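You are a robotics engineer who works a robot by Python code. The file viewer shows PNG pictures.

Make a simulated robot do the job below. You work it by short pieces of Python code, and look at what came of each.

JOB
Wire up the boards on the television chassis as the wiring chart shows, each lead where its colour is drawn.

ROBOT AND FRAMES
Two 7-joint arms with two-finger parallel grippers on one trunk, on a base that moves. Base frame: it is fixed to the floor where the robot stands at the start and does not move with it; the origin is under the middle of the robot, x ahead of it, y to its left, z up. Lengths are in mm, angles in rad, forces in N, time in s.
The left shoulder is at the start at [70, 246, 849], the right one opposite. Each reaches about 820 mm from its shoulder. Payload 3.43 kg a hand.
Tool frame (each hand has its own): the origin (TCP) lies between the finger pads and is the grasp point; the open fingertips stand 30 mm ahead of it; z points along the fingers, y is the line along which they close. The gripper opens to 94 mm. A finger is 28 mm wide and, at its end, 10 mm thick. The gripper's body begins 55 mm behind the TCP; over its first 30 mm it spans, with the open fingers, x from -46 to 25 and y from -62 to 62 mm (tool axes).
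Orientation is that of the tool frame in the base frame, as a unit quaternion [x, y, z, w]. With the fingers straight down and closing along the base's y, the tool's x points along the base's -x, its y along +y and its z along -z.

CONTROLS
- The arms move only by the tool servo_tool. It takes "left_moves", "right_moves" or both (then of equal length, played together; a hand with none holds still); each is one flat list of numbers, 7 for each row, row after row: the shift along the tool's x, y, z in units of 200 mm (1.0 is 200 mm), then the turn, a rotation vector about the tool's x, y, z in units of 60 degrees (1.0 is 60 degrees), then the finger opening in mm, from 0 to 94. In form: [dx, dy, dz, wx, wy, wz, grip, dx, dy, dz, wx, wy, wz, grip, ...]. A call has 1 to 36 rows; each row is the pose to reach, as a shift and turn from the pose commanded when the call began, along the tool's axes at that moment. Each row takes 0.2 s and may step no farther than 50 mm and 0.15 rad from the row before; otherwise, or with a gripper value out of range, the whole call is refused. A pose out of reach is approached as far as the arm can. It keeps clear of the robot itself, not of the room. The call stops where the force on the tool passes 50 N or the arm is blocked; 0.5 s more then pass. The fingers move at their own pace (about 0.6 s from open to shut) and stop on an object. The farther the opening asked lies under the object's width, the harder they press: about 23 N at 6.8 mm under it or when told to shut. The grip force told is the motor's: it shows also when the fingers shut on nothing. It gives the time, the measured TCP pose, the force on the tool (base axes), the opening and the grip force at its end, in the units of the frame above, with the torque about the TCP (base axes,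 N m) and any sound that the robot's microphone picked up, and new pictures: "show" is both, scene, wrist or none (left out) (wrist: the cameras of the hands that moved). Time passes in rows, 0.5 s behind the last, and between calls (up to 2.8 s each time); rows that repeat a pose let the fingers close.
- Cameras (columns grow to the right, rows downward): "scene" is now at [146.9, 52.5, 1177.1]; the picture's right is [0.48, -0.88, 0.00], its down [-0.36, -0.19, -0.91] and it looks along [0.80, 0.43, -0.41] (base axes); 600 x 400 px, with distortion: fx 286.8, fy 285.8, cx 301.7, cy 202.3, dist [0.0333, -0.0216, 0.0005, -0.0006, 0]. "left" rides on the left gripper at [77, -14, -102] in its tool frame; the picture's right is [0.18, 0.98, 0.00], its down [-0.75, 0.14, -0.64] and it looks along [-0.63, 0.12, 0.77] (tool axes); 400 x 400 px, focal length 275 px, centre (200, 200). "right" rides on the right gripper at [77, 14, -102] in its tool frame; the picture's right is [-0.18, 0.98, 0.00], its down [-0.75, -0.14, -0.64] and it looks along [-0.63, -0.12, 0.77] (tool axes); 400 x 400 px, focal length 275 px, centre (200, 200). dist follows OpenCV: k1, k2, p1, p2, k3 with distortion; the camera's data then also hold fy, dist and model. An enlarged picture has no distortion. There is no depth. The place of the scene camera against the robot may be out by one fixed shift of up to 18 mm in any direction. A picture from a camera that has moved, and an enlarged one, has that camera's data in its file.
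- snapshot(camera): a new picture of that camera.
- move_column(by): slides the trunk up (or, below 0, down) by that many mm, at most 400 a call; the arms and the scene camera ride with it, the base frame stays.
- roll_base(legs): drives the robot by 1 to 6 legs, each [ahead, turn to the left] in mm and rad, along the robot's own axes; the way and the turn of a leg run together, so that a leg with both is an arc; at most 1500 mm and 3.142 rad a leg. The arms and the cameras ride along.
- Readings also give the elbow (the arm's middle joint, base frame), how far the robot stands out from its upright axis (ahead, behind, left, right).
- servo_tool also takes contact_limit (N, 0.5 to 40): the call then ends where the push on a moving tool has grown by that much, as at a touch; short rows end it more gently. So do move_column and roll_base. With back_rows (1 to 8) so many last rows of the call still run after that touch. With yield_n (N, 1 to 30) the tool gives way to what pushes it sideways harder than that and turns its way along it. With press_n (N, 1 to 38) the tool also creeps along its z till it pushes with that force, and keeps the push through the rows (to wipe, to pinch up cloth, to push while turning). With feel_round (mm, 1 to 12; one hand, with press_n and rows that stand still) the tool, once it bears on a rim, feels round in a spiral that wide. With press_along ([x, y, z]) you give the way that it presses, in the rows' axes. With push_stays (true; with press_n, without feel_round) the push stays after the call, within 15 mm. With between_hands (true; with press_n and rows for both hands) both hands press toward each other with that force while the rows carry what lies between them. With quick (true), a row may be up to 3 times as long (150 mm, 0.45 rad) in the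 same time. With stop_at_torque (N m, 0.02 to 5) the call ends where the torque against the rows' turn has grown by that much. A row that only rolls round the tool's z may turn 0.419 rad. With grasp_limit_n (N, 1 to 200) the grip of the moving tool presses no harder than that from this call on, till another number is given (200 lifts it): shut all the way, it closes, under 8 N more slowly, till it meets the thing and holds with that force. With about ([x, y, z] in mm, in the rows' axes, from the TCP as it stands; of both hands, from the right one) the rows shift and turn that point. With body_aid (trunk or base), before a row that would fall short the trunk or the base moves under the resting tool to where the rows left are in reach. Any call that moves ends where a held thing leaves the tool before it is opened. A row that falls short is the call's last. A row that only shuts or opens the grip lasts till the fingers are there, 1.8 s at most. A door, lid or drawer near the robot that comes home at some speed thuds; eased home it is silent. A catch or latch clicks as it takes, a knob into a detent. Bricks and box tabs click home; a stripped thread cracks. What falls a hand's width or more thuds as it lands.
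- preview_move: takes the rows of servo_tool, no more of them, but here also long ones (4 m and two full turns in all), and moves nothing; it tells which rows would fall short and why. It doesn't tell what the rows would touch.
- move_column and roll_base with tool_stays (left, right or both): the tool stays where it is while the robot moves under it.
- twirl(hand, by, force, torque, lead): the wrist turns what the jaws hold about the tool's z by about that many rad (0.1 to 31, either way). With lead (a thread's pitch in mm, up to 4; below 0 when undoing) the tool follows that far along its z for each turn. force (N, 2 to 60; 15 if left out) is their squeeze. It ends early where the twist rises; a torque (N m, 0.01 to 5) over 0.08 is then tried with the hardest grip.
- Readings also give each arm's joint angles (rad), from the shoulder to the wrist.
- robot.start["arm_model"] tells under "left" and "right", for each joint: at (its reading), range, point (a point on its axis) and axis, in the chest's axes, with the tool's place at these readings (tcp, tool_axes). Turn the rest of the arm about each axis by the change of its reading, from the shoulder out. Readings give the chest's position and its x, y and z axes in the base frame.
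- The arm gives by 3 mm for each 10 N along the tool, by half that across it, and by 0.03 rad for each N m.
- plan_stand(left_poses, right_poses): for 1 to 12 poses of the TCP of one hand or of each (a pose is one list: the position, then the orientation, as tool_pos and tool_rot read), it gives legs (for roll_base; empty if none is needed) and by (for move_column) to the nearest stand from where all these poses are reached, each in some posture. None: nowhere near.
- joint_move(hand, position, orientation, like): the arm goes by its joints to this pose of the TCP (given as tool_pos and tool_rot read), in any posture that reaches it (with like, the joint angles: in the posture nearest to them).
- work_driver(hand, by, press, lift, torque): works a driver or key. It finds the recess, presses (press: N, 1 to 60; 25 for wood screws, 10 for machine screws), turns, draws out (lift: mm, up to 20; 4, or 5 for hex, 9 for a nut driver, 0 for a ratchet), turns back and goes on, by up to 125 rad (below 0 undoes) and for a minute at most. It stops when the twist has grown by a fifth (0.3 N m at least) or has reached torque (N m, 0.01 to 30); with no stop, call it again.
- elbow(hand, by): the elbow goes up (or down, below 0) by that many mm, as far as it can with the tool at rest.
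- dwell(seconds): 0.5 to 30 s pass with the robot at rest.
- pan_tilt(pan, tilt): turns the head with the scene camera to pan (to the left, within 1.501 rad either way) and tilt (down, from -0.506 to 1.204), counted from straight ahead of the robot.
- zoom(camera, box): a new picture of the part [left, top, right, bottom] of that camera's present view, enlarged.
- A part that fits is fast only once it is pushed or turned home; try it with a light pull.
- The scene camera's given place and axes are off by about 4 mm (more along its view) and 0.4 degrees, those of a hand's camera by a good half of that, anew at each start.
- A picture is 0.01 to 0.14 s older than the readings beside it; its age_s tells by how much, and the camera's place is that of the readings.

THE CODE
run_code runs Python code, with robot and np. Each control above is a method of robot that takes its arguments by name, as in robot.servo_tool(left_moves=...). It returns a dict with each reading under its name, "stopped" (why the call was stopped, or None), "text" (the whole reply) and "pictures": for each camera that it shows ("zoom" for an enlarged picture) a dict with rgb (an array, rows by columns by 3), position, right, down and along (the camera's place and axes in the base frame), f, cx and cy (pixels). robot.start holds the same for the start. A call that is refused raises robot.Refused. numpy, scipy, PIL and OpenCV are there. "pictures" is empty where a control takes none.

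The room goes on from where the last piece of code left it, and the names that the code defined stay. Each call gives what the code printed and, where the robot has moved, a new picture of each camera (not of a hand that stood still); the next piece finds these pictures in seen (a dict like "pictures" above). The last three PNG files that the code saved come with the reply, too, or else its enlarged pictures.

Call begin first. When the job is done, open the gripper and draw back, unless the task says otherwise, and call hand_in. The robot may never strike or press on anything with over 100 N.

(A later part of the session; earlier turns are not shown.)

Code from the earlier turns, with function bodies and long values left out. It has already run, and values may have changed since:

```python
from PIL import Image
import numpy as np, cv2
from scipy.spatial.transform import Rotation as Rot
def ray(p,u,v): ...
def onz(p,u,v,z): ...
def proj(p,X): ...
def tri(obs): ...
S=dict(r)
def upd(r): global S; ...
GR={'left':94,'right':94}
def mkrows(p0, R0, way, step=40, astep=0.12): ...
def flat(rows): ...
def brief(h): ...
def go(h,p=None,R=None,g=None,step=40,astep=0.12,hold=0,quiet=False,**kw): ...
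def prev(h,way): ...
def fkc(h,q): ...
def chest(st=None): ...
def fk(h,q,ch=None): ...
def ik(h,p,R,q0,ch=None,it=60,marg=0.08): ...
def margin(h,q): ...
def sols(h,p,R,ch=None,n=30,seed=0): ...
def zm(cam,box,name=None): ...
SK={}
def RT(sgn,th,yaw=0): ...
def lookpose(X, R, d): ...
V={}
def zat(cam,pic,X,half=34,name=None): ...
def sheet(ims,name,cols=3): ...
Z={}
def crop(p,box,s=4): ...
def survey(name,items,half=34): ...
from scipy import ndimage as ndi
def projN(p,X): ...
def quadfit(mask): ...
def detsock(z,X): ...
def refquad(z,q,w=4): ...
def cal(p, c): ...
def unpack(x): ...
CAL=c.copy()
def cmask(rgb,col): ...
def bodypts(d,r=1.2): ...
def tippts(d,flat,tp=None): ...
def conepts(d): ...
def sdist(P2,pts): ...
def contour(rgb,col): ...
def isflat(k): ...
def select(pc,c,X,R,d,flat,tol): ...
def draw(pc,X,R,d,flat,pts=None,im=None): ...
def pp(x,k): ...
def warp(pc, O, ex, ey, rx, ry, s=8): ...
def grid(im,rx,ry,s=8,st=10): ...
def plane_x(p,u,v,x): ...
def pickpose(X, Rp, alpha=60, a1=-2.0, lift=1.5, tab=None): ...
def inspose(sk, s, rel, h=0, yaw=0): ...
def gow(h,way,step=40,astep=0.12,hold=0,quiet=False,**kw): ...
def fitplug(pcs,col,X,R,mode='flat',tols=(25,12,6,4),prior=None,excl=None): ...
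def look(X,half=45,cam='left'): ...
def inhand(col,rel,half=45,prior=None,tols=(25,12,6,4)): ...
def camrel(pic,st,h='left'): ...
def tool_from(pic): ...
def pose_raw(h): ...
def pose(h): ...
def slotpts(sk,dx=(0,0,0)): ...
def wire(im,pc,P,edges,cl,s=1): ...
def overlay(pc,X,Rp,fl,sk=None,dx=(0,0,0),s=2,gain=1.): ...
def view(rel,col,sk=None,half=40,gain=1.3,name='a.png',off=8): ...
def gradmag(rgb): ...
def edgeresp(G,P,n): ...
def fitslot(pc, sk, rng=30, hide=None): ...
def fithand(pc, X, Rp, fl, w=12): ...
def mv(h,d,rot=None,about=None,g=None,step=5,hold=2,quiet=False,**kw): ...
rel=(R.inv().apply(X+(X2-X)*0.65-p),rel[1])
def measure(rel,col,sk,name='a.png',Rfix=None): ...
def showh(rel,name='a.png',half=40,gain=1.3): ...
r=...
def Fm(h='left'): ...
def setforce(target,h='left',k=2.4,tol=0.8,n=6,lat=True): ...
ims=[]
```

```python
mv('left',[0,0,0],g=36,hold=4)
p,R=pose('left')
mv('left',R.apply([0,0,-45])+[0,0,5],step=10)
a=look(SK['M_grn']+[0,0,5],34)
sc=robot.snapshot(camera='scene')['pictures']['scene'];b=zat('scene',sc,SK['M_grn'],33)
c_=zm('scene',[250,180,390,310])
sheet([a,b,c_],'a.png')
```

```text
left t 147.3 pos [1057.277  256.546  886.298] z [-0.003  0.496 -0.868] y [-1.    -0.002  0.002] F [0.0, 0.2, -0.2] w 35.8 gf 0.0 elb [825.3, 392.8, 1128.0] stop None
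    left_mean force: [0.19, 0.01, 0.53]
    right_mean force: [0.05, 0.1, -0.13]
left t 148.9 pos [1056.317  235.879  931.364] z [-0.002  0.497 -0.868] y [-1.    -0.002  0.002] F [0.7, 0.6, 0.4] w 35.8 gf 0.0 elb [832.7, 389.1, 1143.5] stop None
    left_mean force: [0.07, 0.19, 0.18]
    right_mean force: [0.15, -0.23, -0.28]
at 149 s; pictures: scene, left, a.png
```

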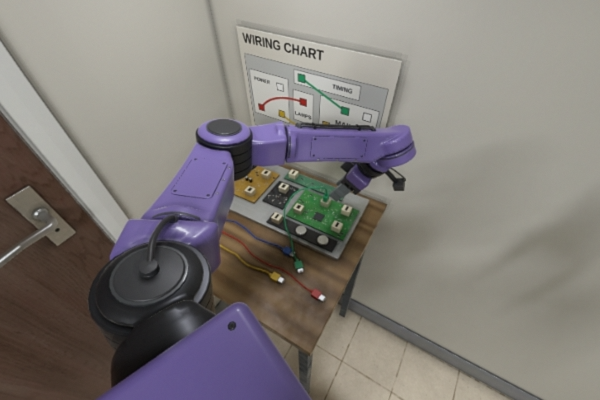

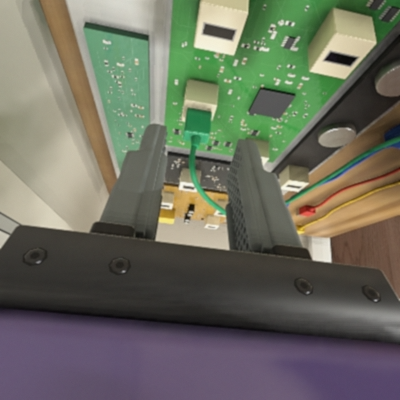

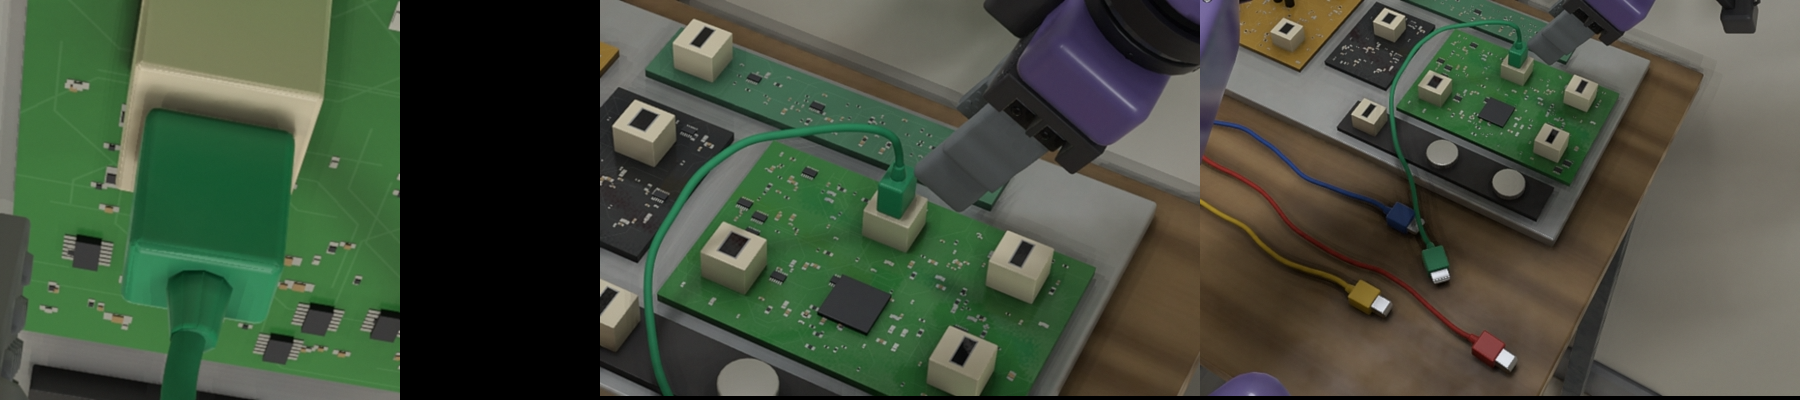

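```python
def RA(az,th): return RT(1,th,az-90)
def Rax(x,z):
    z=np.array(z,float);z/=np.linalg.norm(z);x=np.array(x,float);x-=z*(x@z);x/=np.linalg.norm(x)
    return Rot.from_matrix(np.c_[x,np.cross(z,x),z])
go('left',[1010,220,1040],RT(-1,-20),g=42)
go('left',[900,280,1080],RA(250,20));print(S['left_joint angles'])
Bp=onz(c_,237,258,834);print(Bp)
for n,(p,R) in dict(here=([900,280,1080],RA(240,25)),pick=([865,265,849],RA(230,50)),hand=([893,252,971],RA(233,60)),T=([1093,420,890],RA(180,-30))).items():
    print(n)
    for q in sols('left',p,R,n=24):
        if q[0]>0.5 and q[1]>0: print('  ',q,fk('left',q)[2][3])
aa=np.array([-.6,-.8,0]);mm=np.array([-.8,.6,0]);Bh=np.array([880,235,950.])
for n,R in dict(r1=Rax(mm,-aa),r2=Rax([0,0,1],-aa)).items():
    print(n)
    for q in sols('right',Bh+42*aa,R,n=14): print('  ',q,fk('right',q)[2][3])
print(S['right_joint angles'])
```

```text
left t 150.2 pos [1010.03   219.982 1038.762] z [ 0.001  0.342 -0.94 ] y [-1.     0.005  0.001] F [-0.1, 0.7, 0.0] w 42.1 gf 0.1 elb [808.6, 424.9, 1190.9] stop None
left t 152.9 pos [ 900.445  279.829 1080.027] z [-0.117 -0.322 -0.94 ] y [-0.941  0.339  0.001] F [0.6, 0.4, 0.5] w 42.1 gf 0.0 elb [654.3, 534.7, 1195.4] stop None
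[1.56, 1.794, 1.796, 2.103, 1.353, 1.984, -1.82]
[848.747 252.157 834.   ]
here
   [ 1.459  1.769  1.858  2.035  1.433  2.018 -2.048] [ 662.554  531.009 1199.729]
   [ 1.764  1.76   1.587  2.035  1.357  2.086 -2.06 ] [ 665.532  530.296 1183.796]
   [ 0.866  1.855  2.356  2.035 -0.344 -1.848  2.27 ] [ 655.664  527.684 1243.712]
   [ 0.72   1.905  2.464  2.035 -0.326 -1.785  2.204] [ 653.532  524.082 1261.496]
   [ 0.701  1.913  2.476  2.035 -0.323 -1.775  2.194] [ 653.162  523.432 1264.223]
   [ 2.882  1.921  0.654  2.035 -0.25  -2.537  2.915] [ 685.506  509.324 1102.551]
   [ 0.687  1.92   2.486  2.036  1.726  1.767 -2.051] [ 652.842  522.891 1266.43 ]
   [ 2.887  0.135 -0.65   2.035  0.774 -1.391  0.956] [ 686.877  269.002 1457.469]
   [ 0.687  1.92   2.486  2.035 -0.321 -1.767  2.186] [ 652.852  522.901 1266.386]
pick
   [ 2.091  0.571 -0.375  1.711  0.928 -1.364  0.504] [ 844.45   322.025 1282.25 ]
   [ 1.281  1.535  1.233  1.712 -0.321 -1.484  1.456] [ 719.31   506.357 1167.743]
   [ 1.066  1.537  1.454  1.712 -0.327 -1.49   1.463] [ 718.198  506.835 1166.064]
   [ 1.899  1.512  0.589  1.712  2.011  1.457 -2.561] [ 724.551  503.873 1175.609]
   [ 2.743  1.849 -0.02   1.712  1.567  1.738 -2.49 ] [ 680.55   511.448 1102.877]
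   [ 2.767  1.767 -0.104  1.711 -0.462 -1.658  1.646] [ 691.234  512.565 1121.953]
   [ 2.272  1.061 -0.125  1.712  2.663  1.25  -2.887] [ 790.101  440.521 1254.662]
hand
   [ 1.02   1.608  1.765  1.731 -0.005 -1.807  1.769] [ 705.867  514.153 1183.427]
   [ 2.194  1.634  0.635  1.731  1.931  1.848 -2.48 ] [ 700.853  515.841 1168.303]
   [ 1.316  1.608  1.477  1.731  1.992  1.814 -2.5  ] [ 704.916  514.553 1180.68 ]
   [ 0.692  1.613  2.083  1.732  2.023  1.798 -2.51 ] [ 707.015  513.627 1186.935]
   [ 2.027  0.076 -0.791  1.731  1.834 -2.29   0.771] [ 841.035  190.7   1295.881]
   [ 2.627  1.    -0.284  1.731  0.496 -1.62   1.202] [ 763.43   444.584 1304.263]
   [ 2.644  1.03  -0.276  1.731  2.637  1.62  -2.879] [ 760.042  450.605 1299.425]
   [ 2.887  1.364 -0.251  1.73   0.139 -1.7    1.565] [ 724.406  500.507 1231.374]
T
   [ 1.825  1.629  0.955  1.635 -1.68  -0.869  0.808] [ 699.219  516.934 1173.401]
   [ 2.458  0.809 -0.404  1.634 -0.255 -0.072 -0.238] [ 792.241  399.677 1319.186]
   [ 2.733  1.221 -0.282  1.635 -1.52  -0.477  0.826] [ 740.55   482.911 1260.826]
   [ 1.532  1.621  1.234  1.635  1.022  0.851 -2.777] [ 700.798  516.413 1177.805]
   [ 2.485  0.854 -0.385  1.635  2.299  0.098 -2.922] [ 786.66   410.627 1315.41 ]
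r1
   [ 0.527 -0.039  1.787  1.525 -0.073  0.136 -1.06 ] [ 544.468 -222.892  942.207]
   [ 1.024 -0.044  1.336  1.525 -1.146  0.489  0.387] [ 629.956 -256.709 1032.398]
   [ 1.027 -0.044  1.333  1.525 -1.146  0.491  0.389] [ 630.37  -256.687 1033.031]
   [ 1.193 -0.098  1.183  1.525  2.313 -0.643 -2.288] [ 652.744 -250.636 1072.299]
   [ 0.65  -0.019  1.674  1.526  2.524 -0.184  2.922] [ 567.303 -238.003  959.954]
   [ 1.562 -0.321  0.862  1.526 -1.083  0.992  0.777] [ 680.301 -200.279 1166.409]
r2
   [ 0.861 -0.017  1.483  1.525 -1.076  0.347  1.775] [ 604.276 -253.634  997.765]
   [ 0.366 -0.086  1.931  1.525  0.7    0.202 -0.48 ] [ 513.896 -196.848  924.763]
   [ 0.608 -0.024  1.713  1.526  2.68  -0.16  -2.005] [ 559.502 -233.228  953.43 ]
   [ 1.561 -0.321  0.862  1.526  2.588 -0.993 -0.265] [ 680.286 -200.283 1166.208]
[2.436, 1.037, 1.012, 2.143, 1.435, 1.868, -2.759]
at 153 s; pictures: scene, left
```

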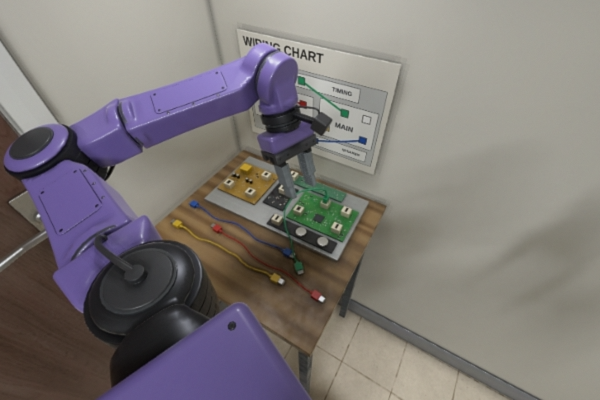

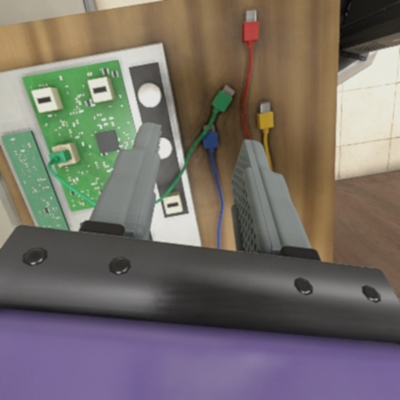

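```python
X0=np.array([847,250,828.]);R0=Rot.from_euler('z',232-90,degrees=True)
pc=look(X0,34)
m=ndi.binary_opening(cmask(pc['rgb'],'grn'),iterations=18);v,u=ndi.center_of_mass(m);X0=onz(pc,u,v,828)
X,Rp,ims,x,e=fitplug([pc],'grn',X0,R0,prior=[20,20,1,.1,.1,.5]);print(X,Rp.apply([0,1,0]),Rp.apply([0,0,1]),e);sheet(ims,'a.png')
p,R=pickpose(X,Rp,50)
way=[(p+[0,0,60],R,40),(p,R,40),([893,252,971],RA(233,60),0),([980,340,1000],RA(200,10),0),([1093,420,940],RA(180,-30),0),([1093,420,890],RA(180,-30),0)]
print(prev('left',way)['text'])
print(prev('right',[([700,-50,1060],Rax([-1,.3,0],[.3,.5,-.5]),20),(Bh+100*aa,Rax(mm,-aa),20),(Bh+42*aa,Rax(mm,-aa),20),(Bh+42*aa,Rax([0,0,1],-aa),20)])['text'])
```

```text
[849.836 252.292 827.945] [-0.695 -0.719  0.013] [0.014 0.005 1.   ] 0.4948682596546715
every row is in reach
right hand would fall short: row 1 (row 1: joint 4 at its end (1 is at the shoulder); short by 55.0 mm and 0.175 rad; another posture of the arm reaches the last pose; with body_aid the robot looks for a place from which the rows are in reach)
at 153 s; pictures: scene, a.png
```

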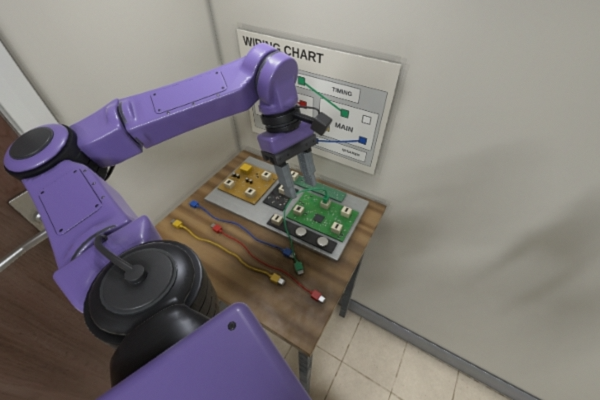

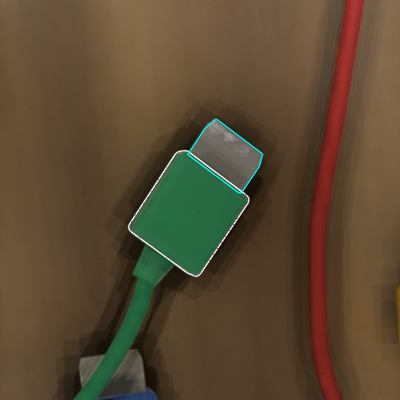

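```python
print('spk corner',tri([(cal(Z['v1','S_blu'],CAL),337,49),(cal(Z['v3','S_blu'],CAL),348,47),(cal(Z['w2','S_blu'],CAL),6,330)]))
print('disc',tri([(cal(V['v1'],CAL),134,158),(cal(V['w1'],CAL),268,161),(cal(V['w2'],CAL),269,107)]))
print('plate corner',tri([(cal(V['v6'],CAL),143,85),(cal(V['v7'],CAL),286,75),(cal(V['w4'],CAL),214,191)]))
PB=(X,Rp)
aa=np.array([-.643,-.766,0]);mm=np.array([-.766,.643,0]);Bh=np.array([875,240,950.])
R1=Rax(mm,-aa);R2=Rax([0,0,1],-aa)
for mid in ([([800,-150,1040],Rax([-1,.3,0],[.3,.3,-.8]),20),([800,30,980],Rax([-1,.5,0],[.55,.6,-.4]),20)],[([800,-150,1000],Rax([-1,.3,0],[.6,.3,-.6]),20)]):
    print(prev('right',mid+[(Bh+100*aa,R1,20),(Bh+42*aa,R1,20),(Bh+42*aa,R2,20)])['text'])
```

```text
spk corner (array([956.808, 394.951, 841.798]), [0.2982873593860444, 0.6435508727983809, 0.9306664367097023])
disc (array([937.623, 294.676, 841.117]), [1.0520521919598507, 0.1285223045324309, 0.9560125216142173])
plate corner (array([913.162, 615.448, 830.023]), [0.543217845563106, 0.5814658564769734, 0.32635243994707275])
every row is in reach
every row is in reach
at 153 s; pictures: scene
```

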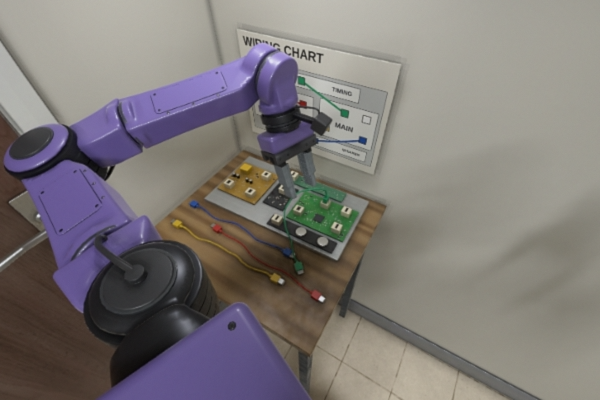

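```python
TAB=820.1
def approach(col,X,Rp,alpha=60,a1=-2,g=42,top=90):
    p,R=pickpose(X,Rp,alpha,a1,tab=TAB)
    go('left',p+[0,0,top],R,g=g,step=25,astep=0.08)
    go('left',p+[0,0,30],R,hold=3,step=15,contact_limit=5)
    pc=look(X,45);X,Rp,ims,x,e=fitplug([pc],col,X,Rp,prior=[20,20,2,.05,.05,.5])
    print('plug',X,'a',Rp.apply([0,1,0]),'n',Rp.apply([0,0,1]),'rms',round(e,2),S['left_joint angles'])
    return X,Rp,ims[0]
def descend(col,X,Rp,alpha=60,a1=-2,lift=1.5):
    p,R=pickpose(X,Rp,alpha,a1,lift,tab=TAB)
    go('left',p+[0,0,7],R,hold=3,step=6,contact_limit=3)
    if S['stopped']: return X,Rp,look(X,45)['rgb']
    pc=look(X,45);X,Rp,ims,x,e=fitplug([pc],col,X,Rp,prior=[20,20,1,.05,.05,.5])
    p,R=pickpose(X,Rp,alpha,a1,lift,tab=X[2]-8 if abs(X[2]-828)<2.5 else TAB)
    go('left',p,R,hold=3,step=1.5,contact_limit=3)
    pc=look(X,45);X,Rp,ims,x,e=fitplug([pc],col,X,Rp,prior=[20,20,2,.03,.03,.5])
    p,R=pose('left');rel=(R.inv().apply(X-p),R.inv()*Rp)
    print('plug',X,'a',Rp.apply([0,1,0]),'n',Rp.apply([0,0,1]),'rms',round(e,2),'rel',rel[0],'width axis in tool',rel[1].apply([1,0,0]))
    return X,Rp,ims[0]
X,Rp,im=approach('grn',*PB,52,-5,g=38)
sheet([im,zm('scene',[250,180,390,310])],'a.png')
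```

```text
left t 155.2 pos [864.404 266.495 943.102] z [-0.547 -0.568 -0.615] y [-0.719  0.695 -0.002] F [0.1, -0.5, -0.4] w 38.3 gf 0.1 elb [692.0, 521.9, 1180.4] stop None
left t 159.1 pos [863.453 265.687 880.256] z [-0.547 -0.566 -0.617] y [-0.719  0.695 -0.001] F [0.3, 0.5, -0.1] w 38.3 gf 0.1 elb [714.0, 507.6, 1173.0] stop None
plug [851.175 252.996 827.252] a [-0.691 -0.723 -0.008] n [ 0.008 -0.018  1.   ] rms 0.6 [1.356, 1.559, 1.236, 1.731, 1.892, 1.639, -2.599]
at 159 s; pictures: scene, left, a.png
```

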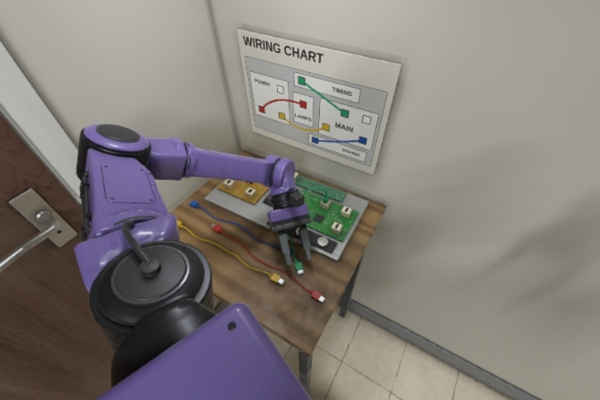

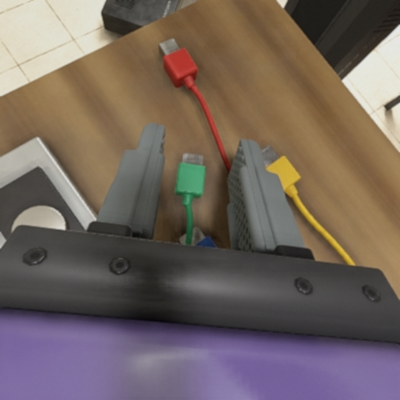

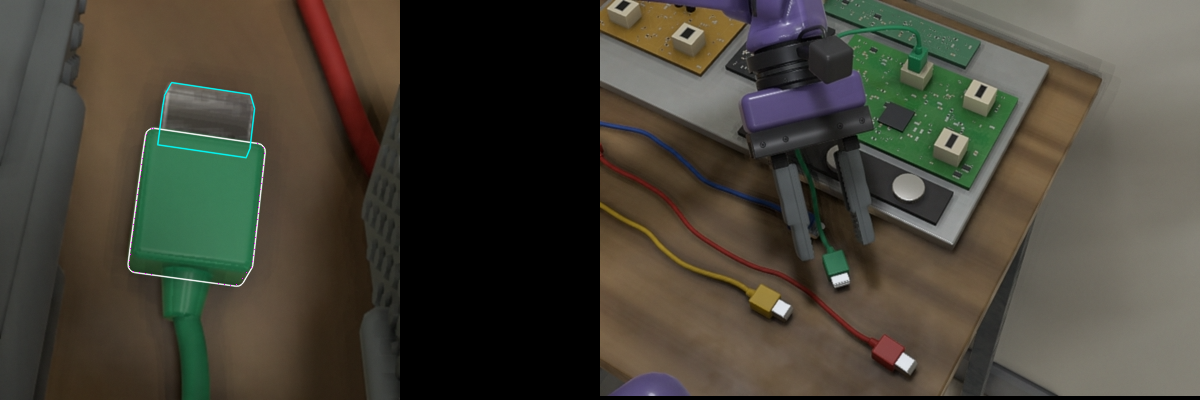

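```python
go('left',g=31,hold=2)
X,Rp,im=descend('grn',X,Rp,52,-5)
sheet([im,zm('scene',[250,180,390,310])],'a.png')
```

```text
left t 160.1 pos [863.625 265.591 880.163] z [-0.547 -0.566 -0.617] y [-0.719  0.695 -0.001] F [-0.5, -0.4, 0.1] w 31.3 gf 0.0 elb [713.7, 507.1, 1174.7] stop None
left t 161.7 pos [865.006 267.562 857.794] z [-0.544 -0.573 -0.614] y [-0.725  0.689 -0.001] F [0.3, -0.2, -0.1] w 31.3 gf 0.1 elb [726.4, 500.3, 1166.8] stop None
left t 163.7 pos [865.584 267.174 849.698] z [-0.552 -0.562 -0.616] y [-0.717  0.697  0.006] F [0.1, -0.7, -0.1] w 31.3 gf 0.0 elb [729.0, 497.7, 1165.5] stop None
plug [851.32  253.216 826.915] a [-0.69  -0.723 -0.041] n [-0.001 -0.056  0.998] rms 0.66 rel [-5.658  0.367 29.752] width axis in tool [ 0.032  0.999 -0.012]
at 164 s; pictures: scene, left, a.png
```

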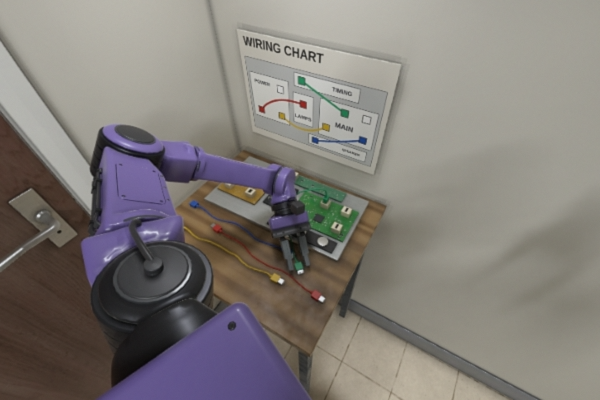

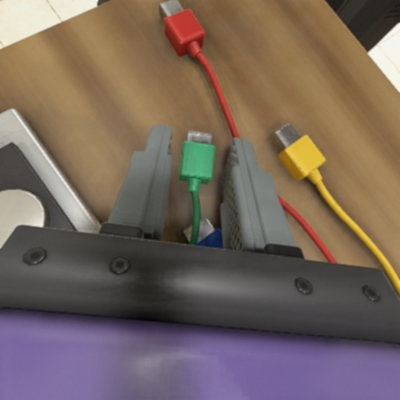

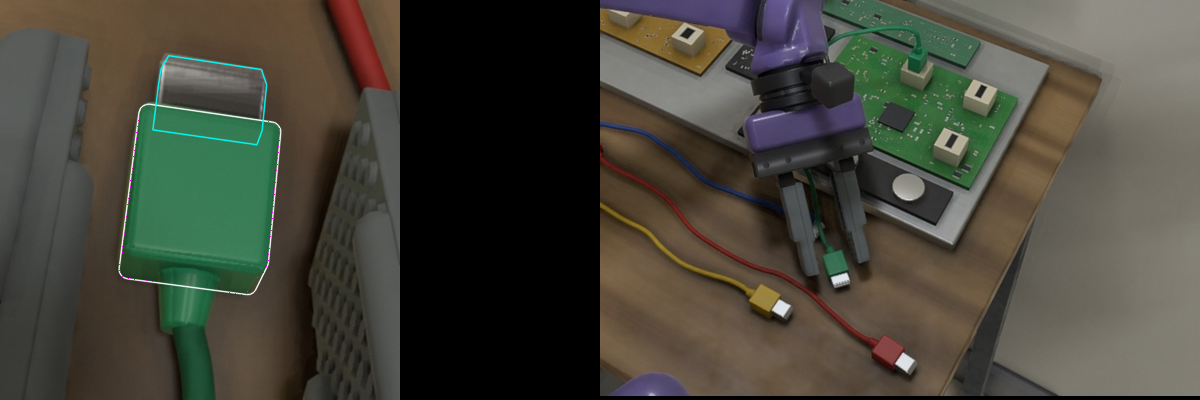

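```python
def flatten(Rp):
    a=Rp.apply([0,1,0]);return Rot.from_euler('z',np.arctan2(a[1],a[0])-np.pi/2)
def grasp(col,X,Rp):
    pc=look(X,45);X,Rp,ims,x,e=fitplug([pc],col,X,flatten(Rp),prior=[20,20,2,.003,.003,.5])
    p,R=pose('left');Xt=R.inv().apply(X-p);Rt=R.inv()*Rp
    w=Rt.apply([1,0,0]);fix=Rot.align_vectors([[0,np.sign(w[1]),0]],[w])[0]
    print('before closing',Xt,w,'rms',round(e,2));Xt[1]=0.4
    rel=(Xt,fix*Rt)
    mv('left',[0,0,0],g=22,hold=2,quiet=True);mv('left',[0,0,0],g=0,hold=4)
    return rel
def holdpose(X,Rp,rel):
    R=Rp*rel[1].inv();return np.array(X,float)-R.apply(rel[0]),R
def Rplug(a,n):
    a=np.array(a,float);a/=np.linalg.norm(a);n=np.array(n,float);n-=a*(n@a);n/=np.linalg.norm(n)
    return Rot.from_matrix(np.c_[np.cross(a,n),a,n])
rel=grasp('grn',X,Rp)
mv('left',[0,0,25],step=6)
ph,Rh=holdpose(Bh,Rplug(aa,[0,0,1]),rel)
go('left',ph,Rh,step=12,hold=3,contact_limit=5)
GR['right']=20
gow('right',[([800,-150,1000],Rax([-1,.3,0],[.6,.3,-.6]))],step=30,astep=0.1)
gow('right',[(Bh+112*aa,R1)],step=20,astep=0.1,hold=3,contact_limit=8)
print(S['right_joint angles'])
pc,X,Rp=view(rel,'grn')
```

```text
before closing [-6.697  0.521 31.175] [0.007 1.    0.016] rms 1.11
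left t 166.1 pos [865.733 267.15  849.614] z [-0.552 -0.562 -0.616] y [-0.717  0.697  0.006] F [-0.8, -0.2, -0.1] w 17.3 gf 23.0 elb [728.0, 497.3, 1167.0] stop None
    left_mean force: [-0.04, -0.22, 0.26]
    right_mean force: [0.04, 0.03, 0.11]
left t 167.6 pos [864.841 267.378 874.325] z [-0.552 -0.562 -0.616] y [-0.717  0.697  0.008] F [-0.4, 0.1, -0.4] w 17.3 gf 23.3 elb [719.5, 504.0, 1174.2] stop None
    left_mean force: [-0.19, 0.4, -0.25]
    right_mean force: [-0.42, 0.3, 0.28]
left t 172.6 pos [888.73  254.991 974.83 ] z [-0.506 -0.603 -0.617] y [-0.765  0.644 -0.002] F [-0.9, -0.3, 0.0] w 17.3 gf 23.1 elb [697.2, 520.1, 1183.4] stop None
right t 174.9 pos [ 800.  -149.8 1000.3] z [ 0.665  0.331 -0.669] y [0.23  0.762 0.605] F [-0.2, 0.0, 0.5] w 20.4 gf 0.0 elb [489.5, -474.1, 1220.7] stop None
right t 188.0 pos [802.3 155.4 949.7] z [ 0.645  0.764 -0.   ] y [ 0. -0.  1.] F [0.0, 0.3, -0.2] w 20.4 gf 0.0 elb [513.7, -283.6, 937.1] stop None
[0.508, 0.187, 1.705, 1.817, -0.644, 0.291, -0.557]
plug [875.307 239.7   950.129] axis [-0.644 -0.765 -0.002] width [-0.765  0.644 -0.002] zoomf 1373.4 210.0 445.0
at 188 s; pictures: scene, right, left, a.png
```

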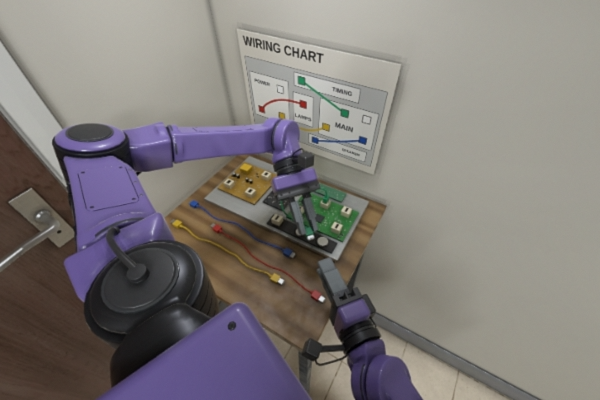

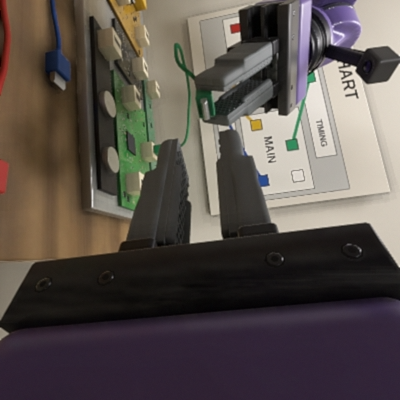

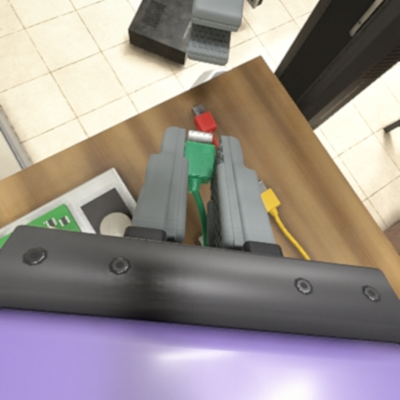

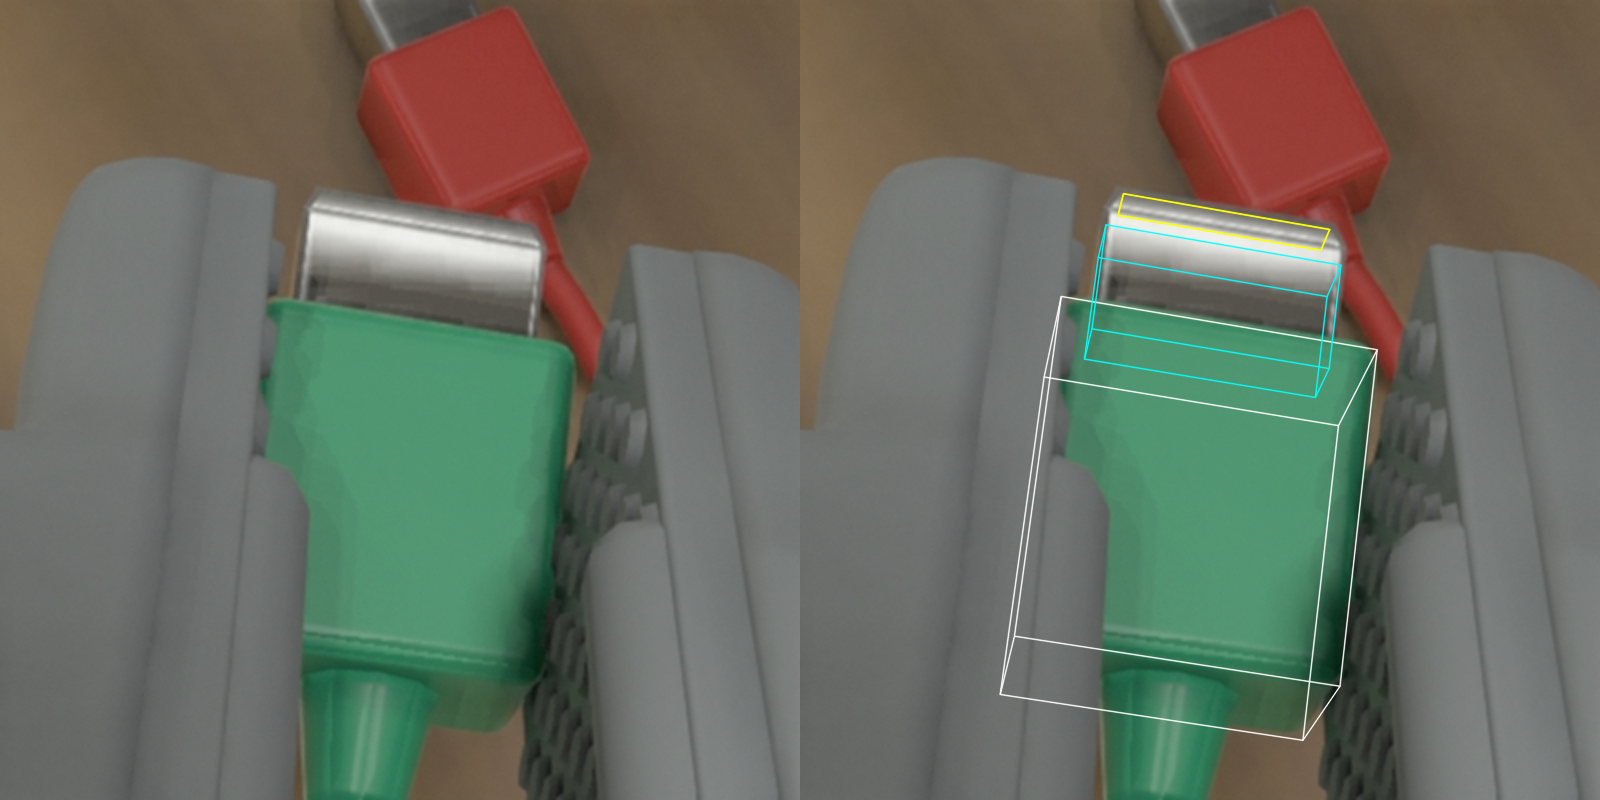

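```python
go('right',Bh+58*aa,R1,g=13,step=10,hold=3,contact_limit=4)
def both(name='a.png'):
    p,R=pose('left');X=p+R.apply(rel[0]);Rp=R*rel[1]
    T=X+Rp.apply([0,18,0])
    a=look(T,50);b=look(T,45,'right');sc=robot.snapshot(camera='scene')['pictures']['scene'];c=zat('scene',sc,T,33)
    pr,Rr=pose('right')
    print('plug in right tool',Rr.inv().apply(X-pr),'axis',Rr.inv().apply(Rp.apply([0,1,0])),'n',Rr.inv().apply(Rp.apply([0,0,1])))
    sheet([crop(a,[0,0,400,400],1.5),crop(b,[0,0,400,400],1.5),crop(c,[100,0,500,396],1.5)],name);return a,b,c
a,b,c_=both()
```

```text
right t 190.9 pos [837.9 194.8 950.5] z [0.639 0.77  0.004] y [-0.004 -0.002  1.   ] F [0.0, -0.1, -0.5] w 12.4 gf 0.1 elb [540.9, -239.1, 942.0] stop None
plug in right tool [-0.132 -0.485 58.438] axis [ 0.007  0.002 -1.   ] n [0.001 1.    0.002]
at 191 s; pictures: scene, right, a.png
```

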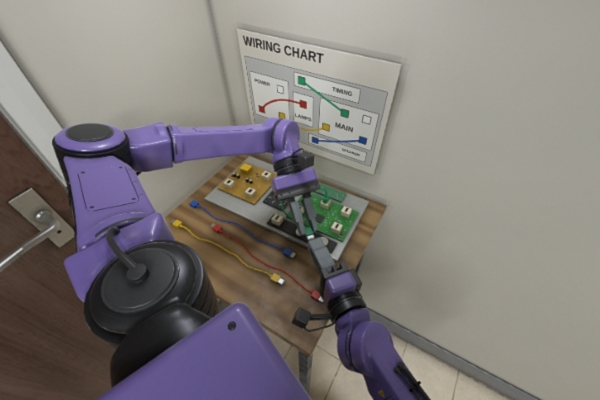

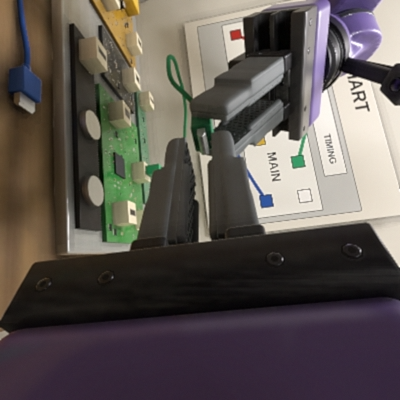

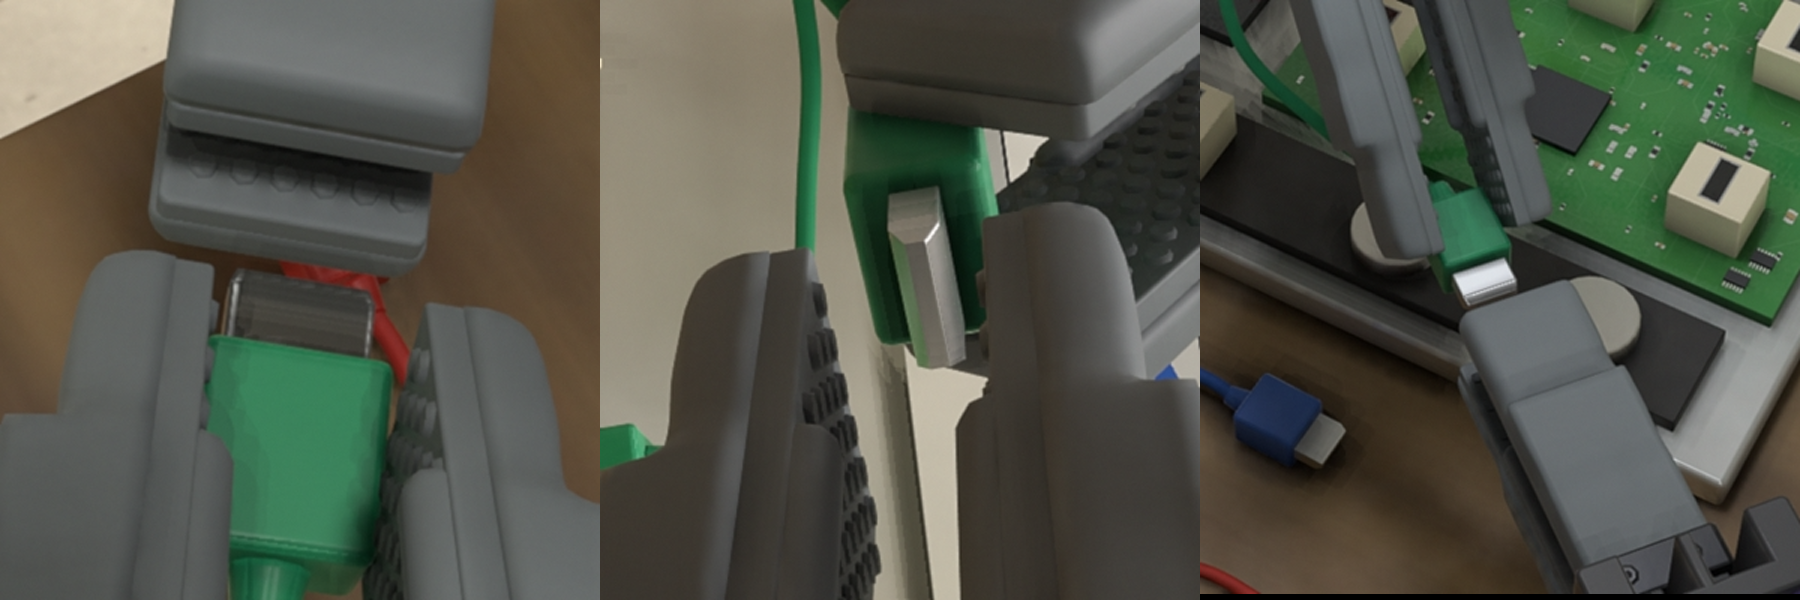

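```python
r=mv('right',-aa*17,step=1.2,contact_limit=2.5)
print(S['left_wrist_force'])
a,b,c_=both()
```

```text
right t 194.5 pos [849.4 207.2 950.8] z [0.639 0.77  0.004] y [-0.004 -0.002  1.   ] F [0.8, 0.3, 0.1] w 12.4 gf 0.1 elb [548.3, -221.5, 944.3] stop None
    left_mean force: [-0.08, 0.19, -0.11]
    right_mean force: [-0.28, -0.05, 0.01]
[0.8, 0.0, -0.2]
plug in right tool [ 0.857 -0.818 41.614] axis [ 0.007  0.002 -1.   ] n [0.001 1.    0.002]
at 195 s; pictures: scene, right, a.png
```

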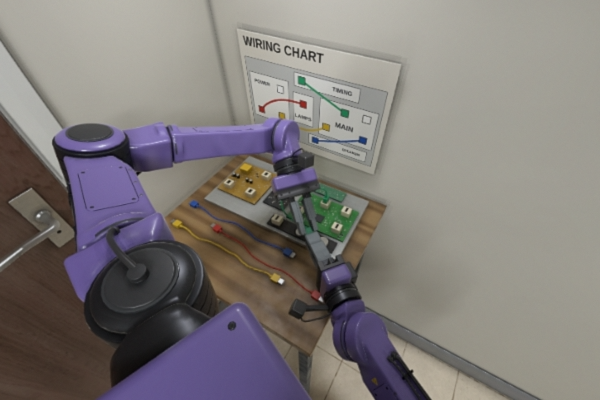

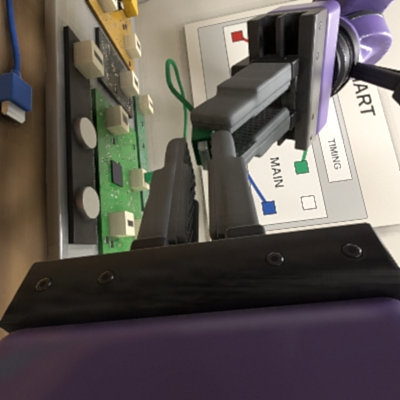

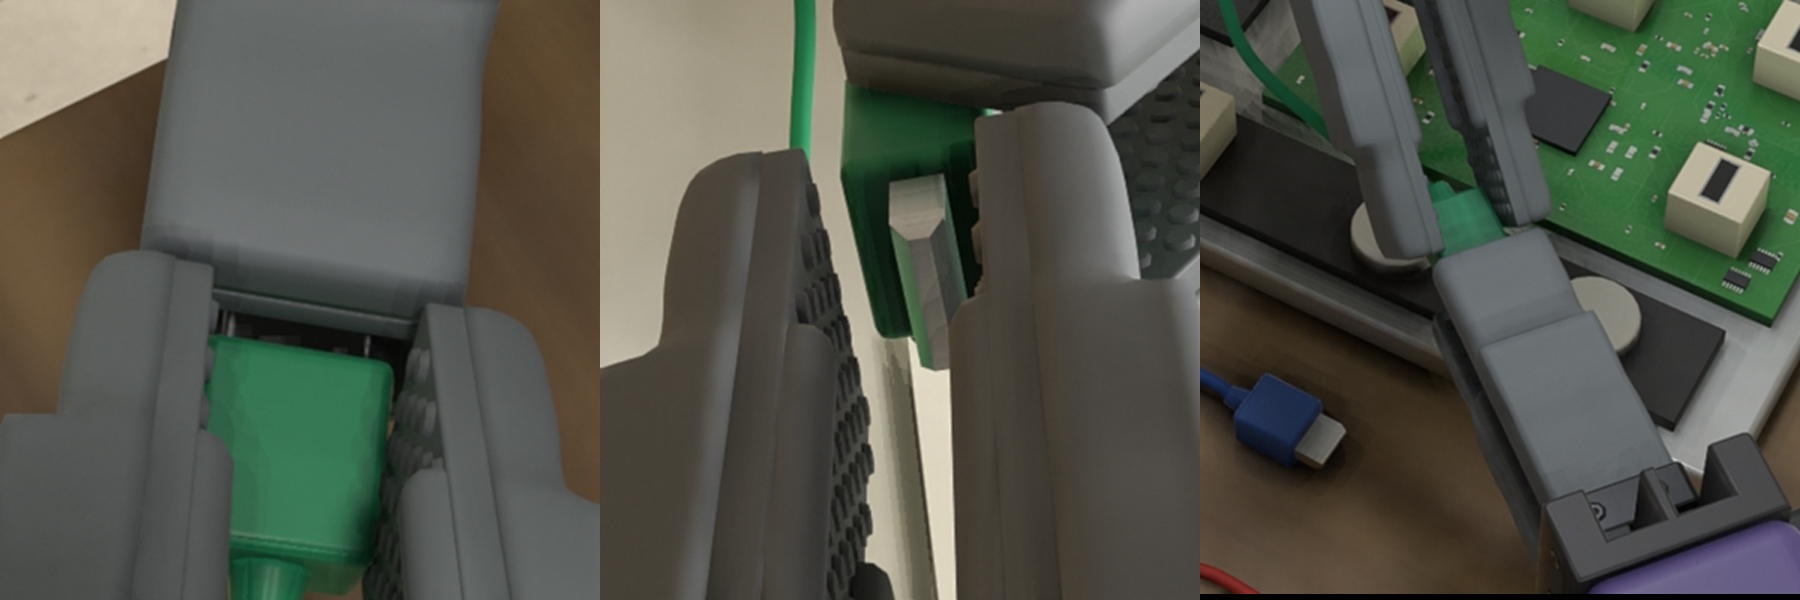

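```python
r=mv('right',-aa*2.2+[0,0,0.5],step=0.6,contact_limit=2.5)
r=mv('right',[0,0,0],g=0,hold=6)
print(S['left_mean force'],S['right_mean force'],S['left_wrist_torque'])
a,b,c_=both()
```

```text
right t 196.3 pos [850.5 209.7 950.1] z [0.64  0.769 0.004] y [-0.005 -0.001  1.   ] F [0.6, -0.2, -0.3] w 12.3 gf 0.1 elb [545.9, -222.0, 944.5] stop stopped in row 6 (right hand): the force on the tool changed by as much as was asked (hand on the other arm); the commanded pose now lies on the row's line, as far along as the tool got
    left_mean force: [1.6, 1.2, 1.02]
    right_mean force: [-1.79, -1.49, -1.39]
right t 197.8 pos [851.  208.9 951.1] z [0.64  0.769 0.008] y [-0.009 -0.003  1.   ] F [0.3, -1.2, 0.7] w 3.8 gf 23.0 elb [545.9, -222.0, 944.5] stop None
    left_mean force: [-0.33, 0.36, -1.55]
    right_mean force: [0.51, -0.27, 1.55]
[-0.33, 0.36, -1.55] [0.51, -0.27, 1.55] [0.04, -0.01, -0.03]
plug in right tool [ 2.998 -2.467 41.588] axis [ 0.008  0.002 -1.   ] n [-0.003  1.     0.002]
at 198 s; pictures: scene, right, a.png
```

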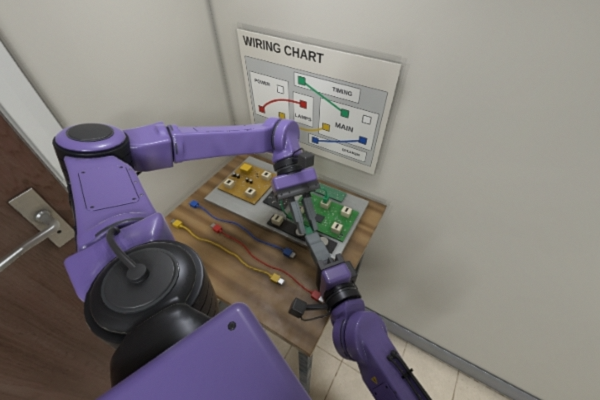

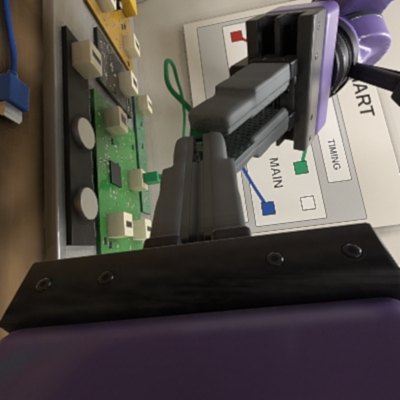

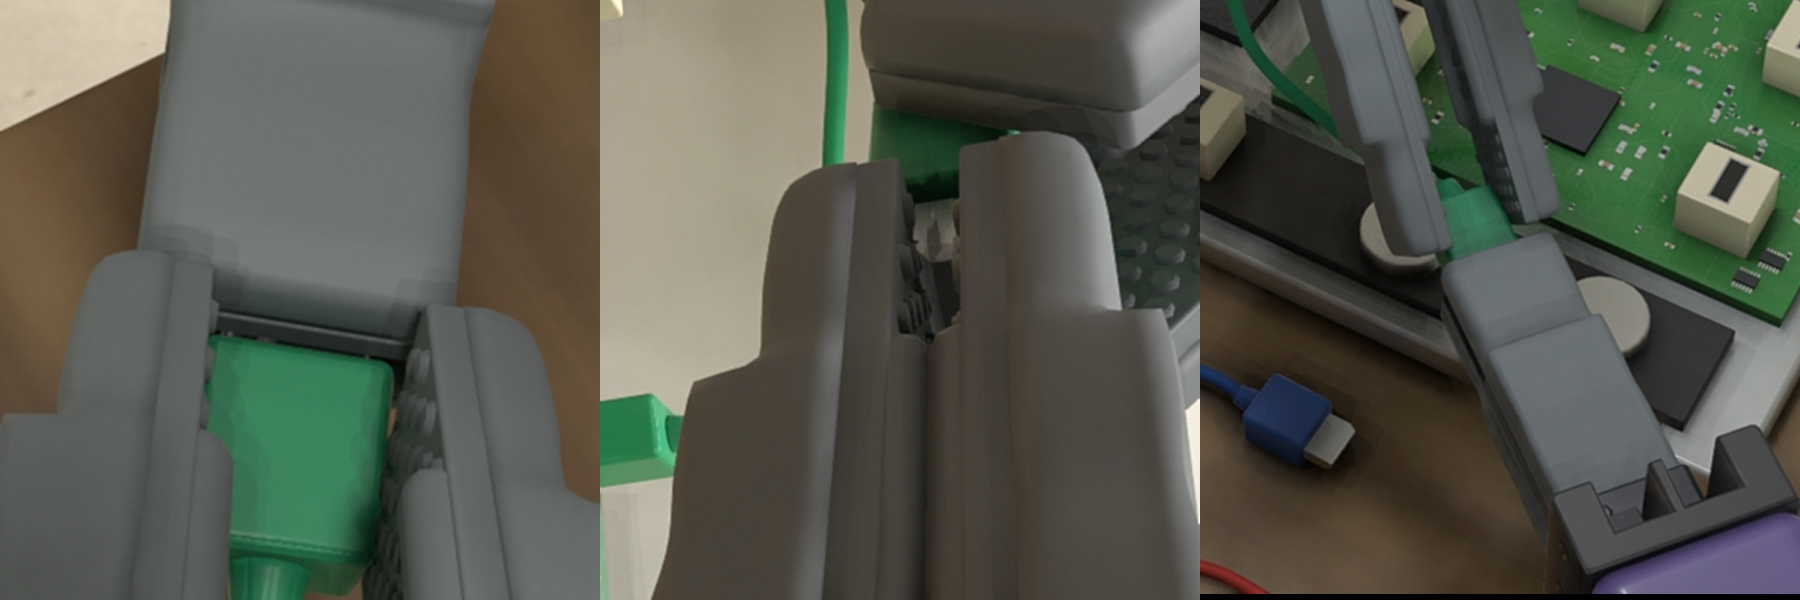

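```python
mv('left',[0,0,0],g=38,hold=4)
p,R=pose('left');Xb=p+R.apply(rel[0]);Rb=R*rel[1]
a=look(Xb,50)
mv('left',R.apply([0,0,-35])+[0,0,20],step=8)
b=look(Xb,50)
pr,Rr=pose('right');zr=Rr.apply([0,0,1])
rot=Rr*Rot.from_rotvec([0,0,np.pi/2])*Rr.inv();print(rot.apply(Rr.apply([1,0,0])))
p0,R0=pose('right');rows=[[0,0,0,0,0,1.5*i/20,0] for i in range(1,21)];rows+=[rows[-1]]*3
print(robot.preview_move(right_moves=flat(rows))['text'])
sheet([a,b],'a.png')
```

```text
left t 199.2 pos [889.536 257.236 975.184] z [-0.505 -0.602 -0.618] y [-0.766  0.643 -0.002] F [0.6, 0.0, -0.5] w 38.2 gf 0.0 elb [697.2, 520.1, 1183.4] stop None
    left_mean force: [-0.16, 0.06, -0.21]
    right_mean force: [-0.09, -0.05, 0.17]
left t 201.1 pos [ 905.724  277.935 1016.   ] z [-0.505 -0.602 -0.618] y [-0.766  0.643 -0.001] F [-0.9, 0.5, -0.1] w 38.2 gf 0.1 elb [695.0, 520.9, 1181.2] stop None
    left_mean force: [0.03, 0.43, 0.21]
    right_mean force: [-0.08, -0.2, -0.19]
[-0.004 -0.003  1.   ]
every row is in reach
at 201 s; pictures: scene, left, a.png
```

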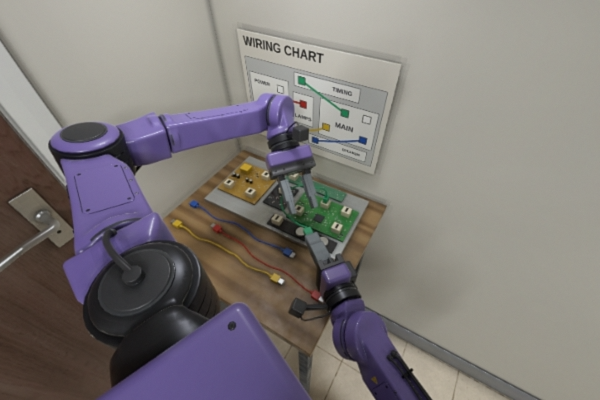

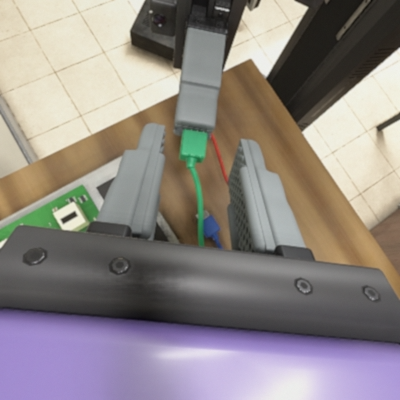

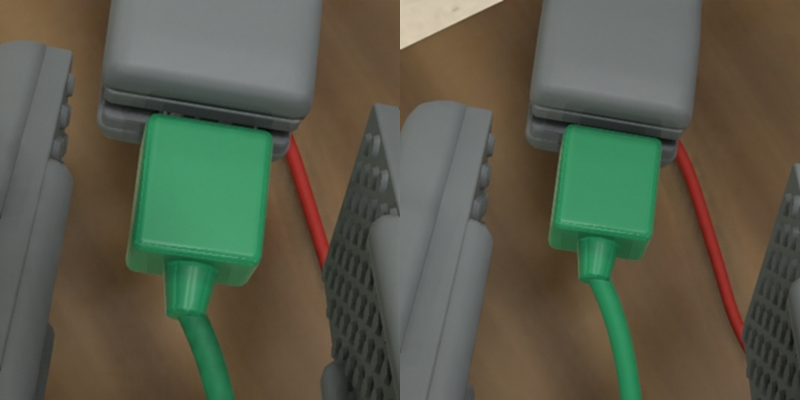

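```python
def rpose():
    pic=robot.snapshot(camera='right')['pictures']['right'];return pic
picr=rpose();ra,rb=camrel(picr,S,'right');print(ra,rb.as_rotvec())
def rcam():
    pic=rpose();return np.array(pic['position']),Rot.from_matrix(np.c_[pic['right'],pic['down'],pic['along']])
X1,R1p,i1,x,e=fitplug([a],'grn',Xb,Rb,prior=[5,5,3,.01,.01,.3]);print(X1,R1p.apply([0,1,0]),R1p.apply([0,0,1]),e)
X2,R2p,i2,x,e=fitplug([b],'grn',Xb,Rb,prior=[5,5,3,.01,.01,.3]);print(X2,R2p.apply([0,1,0]),R2p.apply([0,0,1]),e)
cp,cR=rcam();relR=(cR.inv().apply((X1+X2)/2-cp),cR.inv()*R1p)
r=upd(robot.servo_tool(right_moves=flat(rows)));brief('right')
cp,cR=rcam();Xb2=cp+cR.apply(relR[0]);Rb2=cR*relR[1];print(Xb2,Rb2.as_matrix())
c2=look(Xb2,45)
X3,R3p,i3,x,e=fitplug([c2],'grn',Xb2,Rb2,prior=[5,5,3,.01,.01,.05]);print(X3,R3p.as_matrix(),e)
sheet(i1+i2+i3,'a.png')
```

```text
[  76.781   14.401 -102.509] [-0.502 -0.608  1.676]
[876.    241.996 950.76 ] [-0.636 -0.772 -0.006] [ 0.004 -0.011  1.   ] 1.171717583059485
[875.143 241.49  951.001] [-0.639 -0.769 -0.004] [ 0.001 -0.006  1.   ] 0.9028364952285999
right t 205.9 pos [851.2 208.3 950.5] z [0.639 0.769 0.006] y [ 0.769 -0.639  0.001] F [-0.3, -0.6, -0.3] w 3.8 gf 22.9 elb [512.4, -193.8, 925.7] stop None
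[877.697 240.447 951.001] [[ 0.003 -0.642  0.767]
 [-0.013 -0.767 -0.642]
 [ 1.    -0.008 -0.011]]
[878.416 242.542 958.962] [[-0.012 -0.641  0.767]
 [-0.001 -0.767 -0.641]
 [ 1.    -0.008  0.009]] 1.3677120625597203
at 206 s; pictures: scene, right, a.png
```

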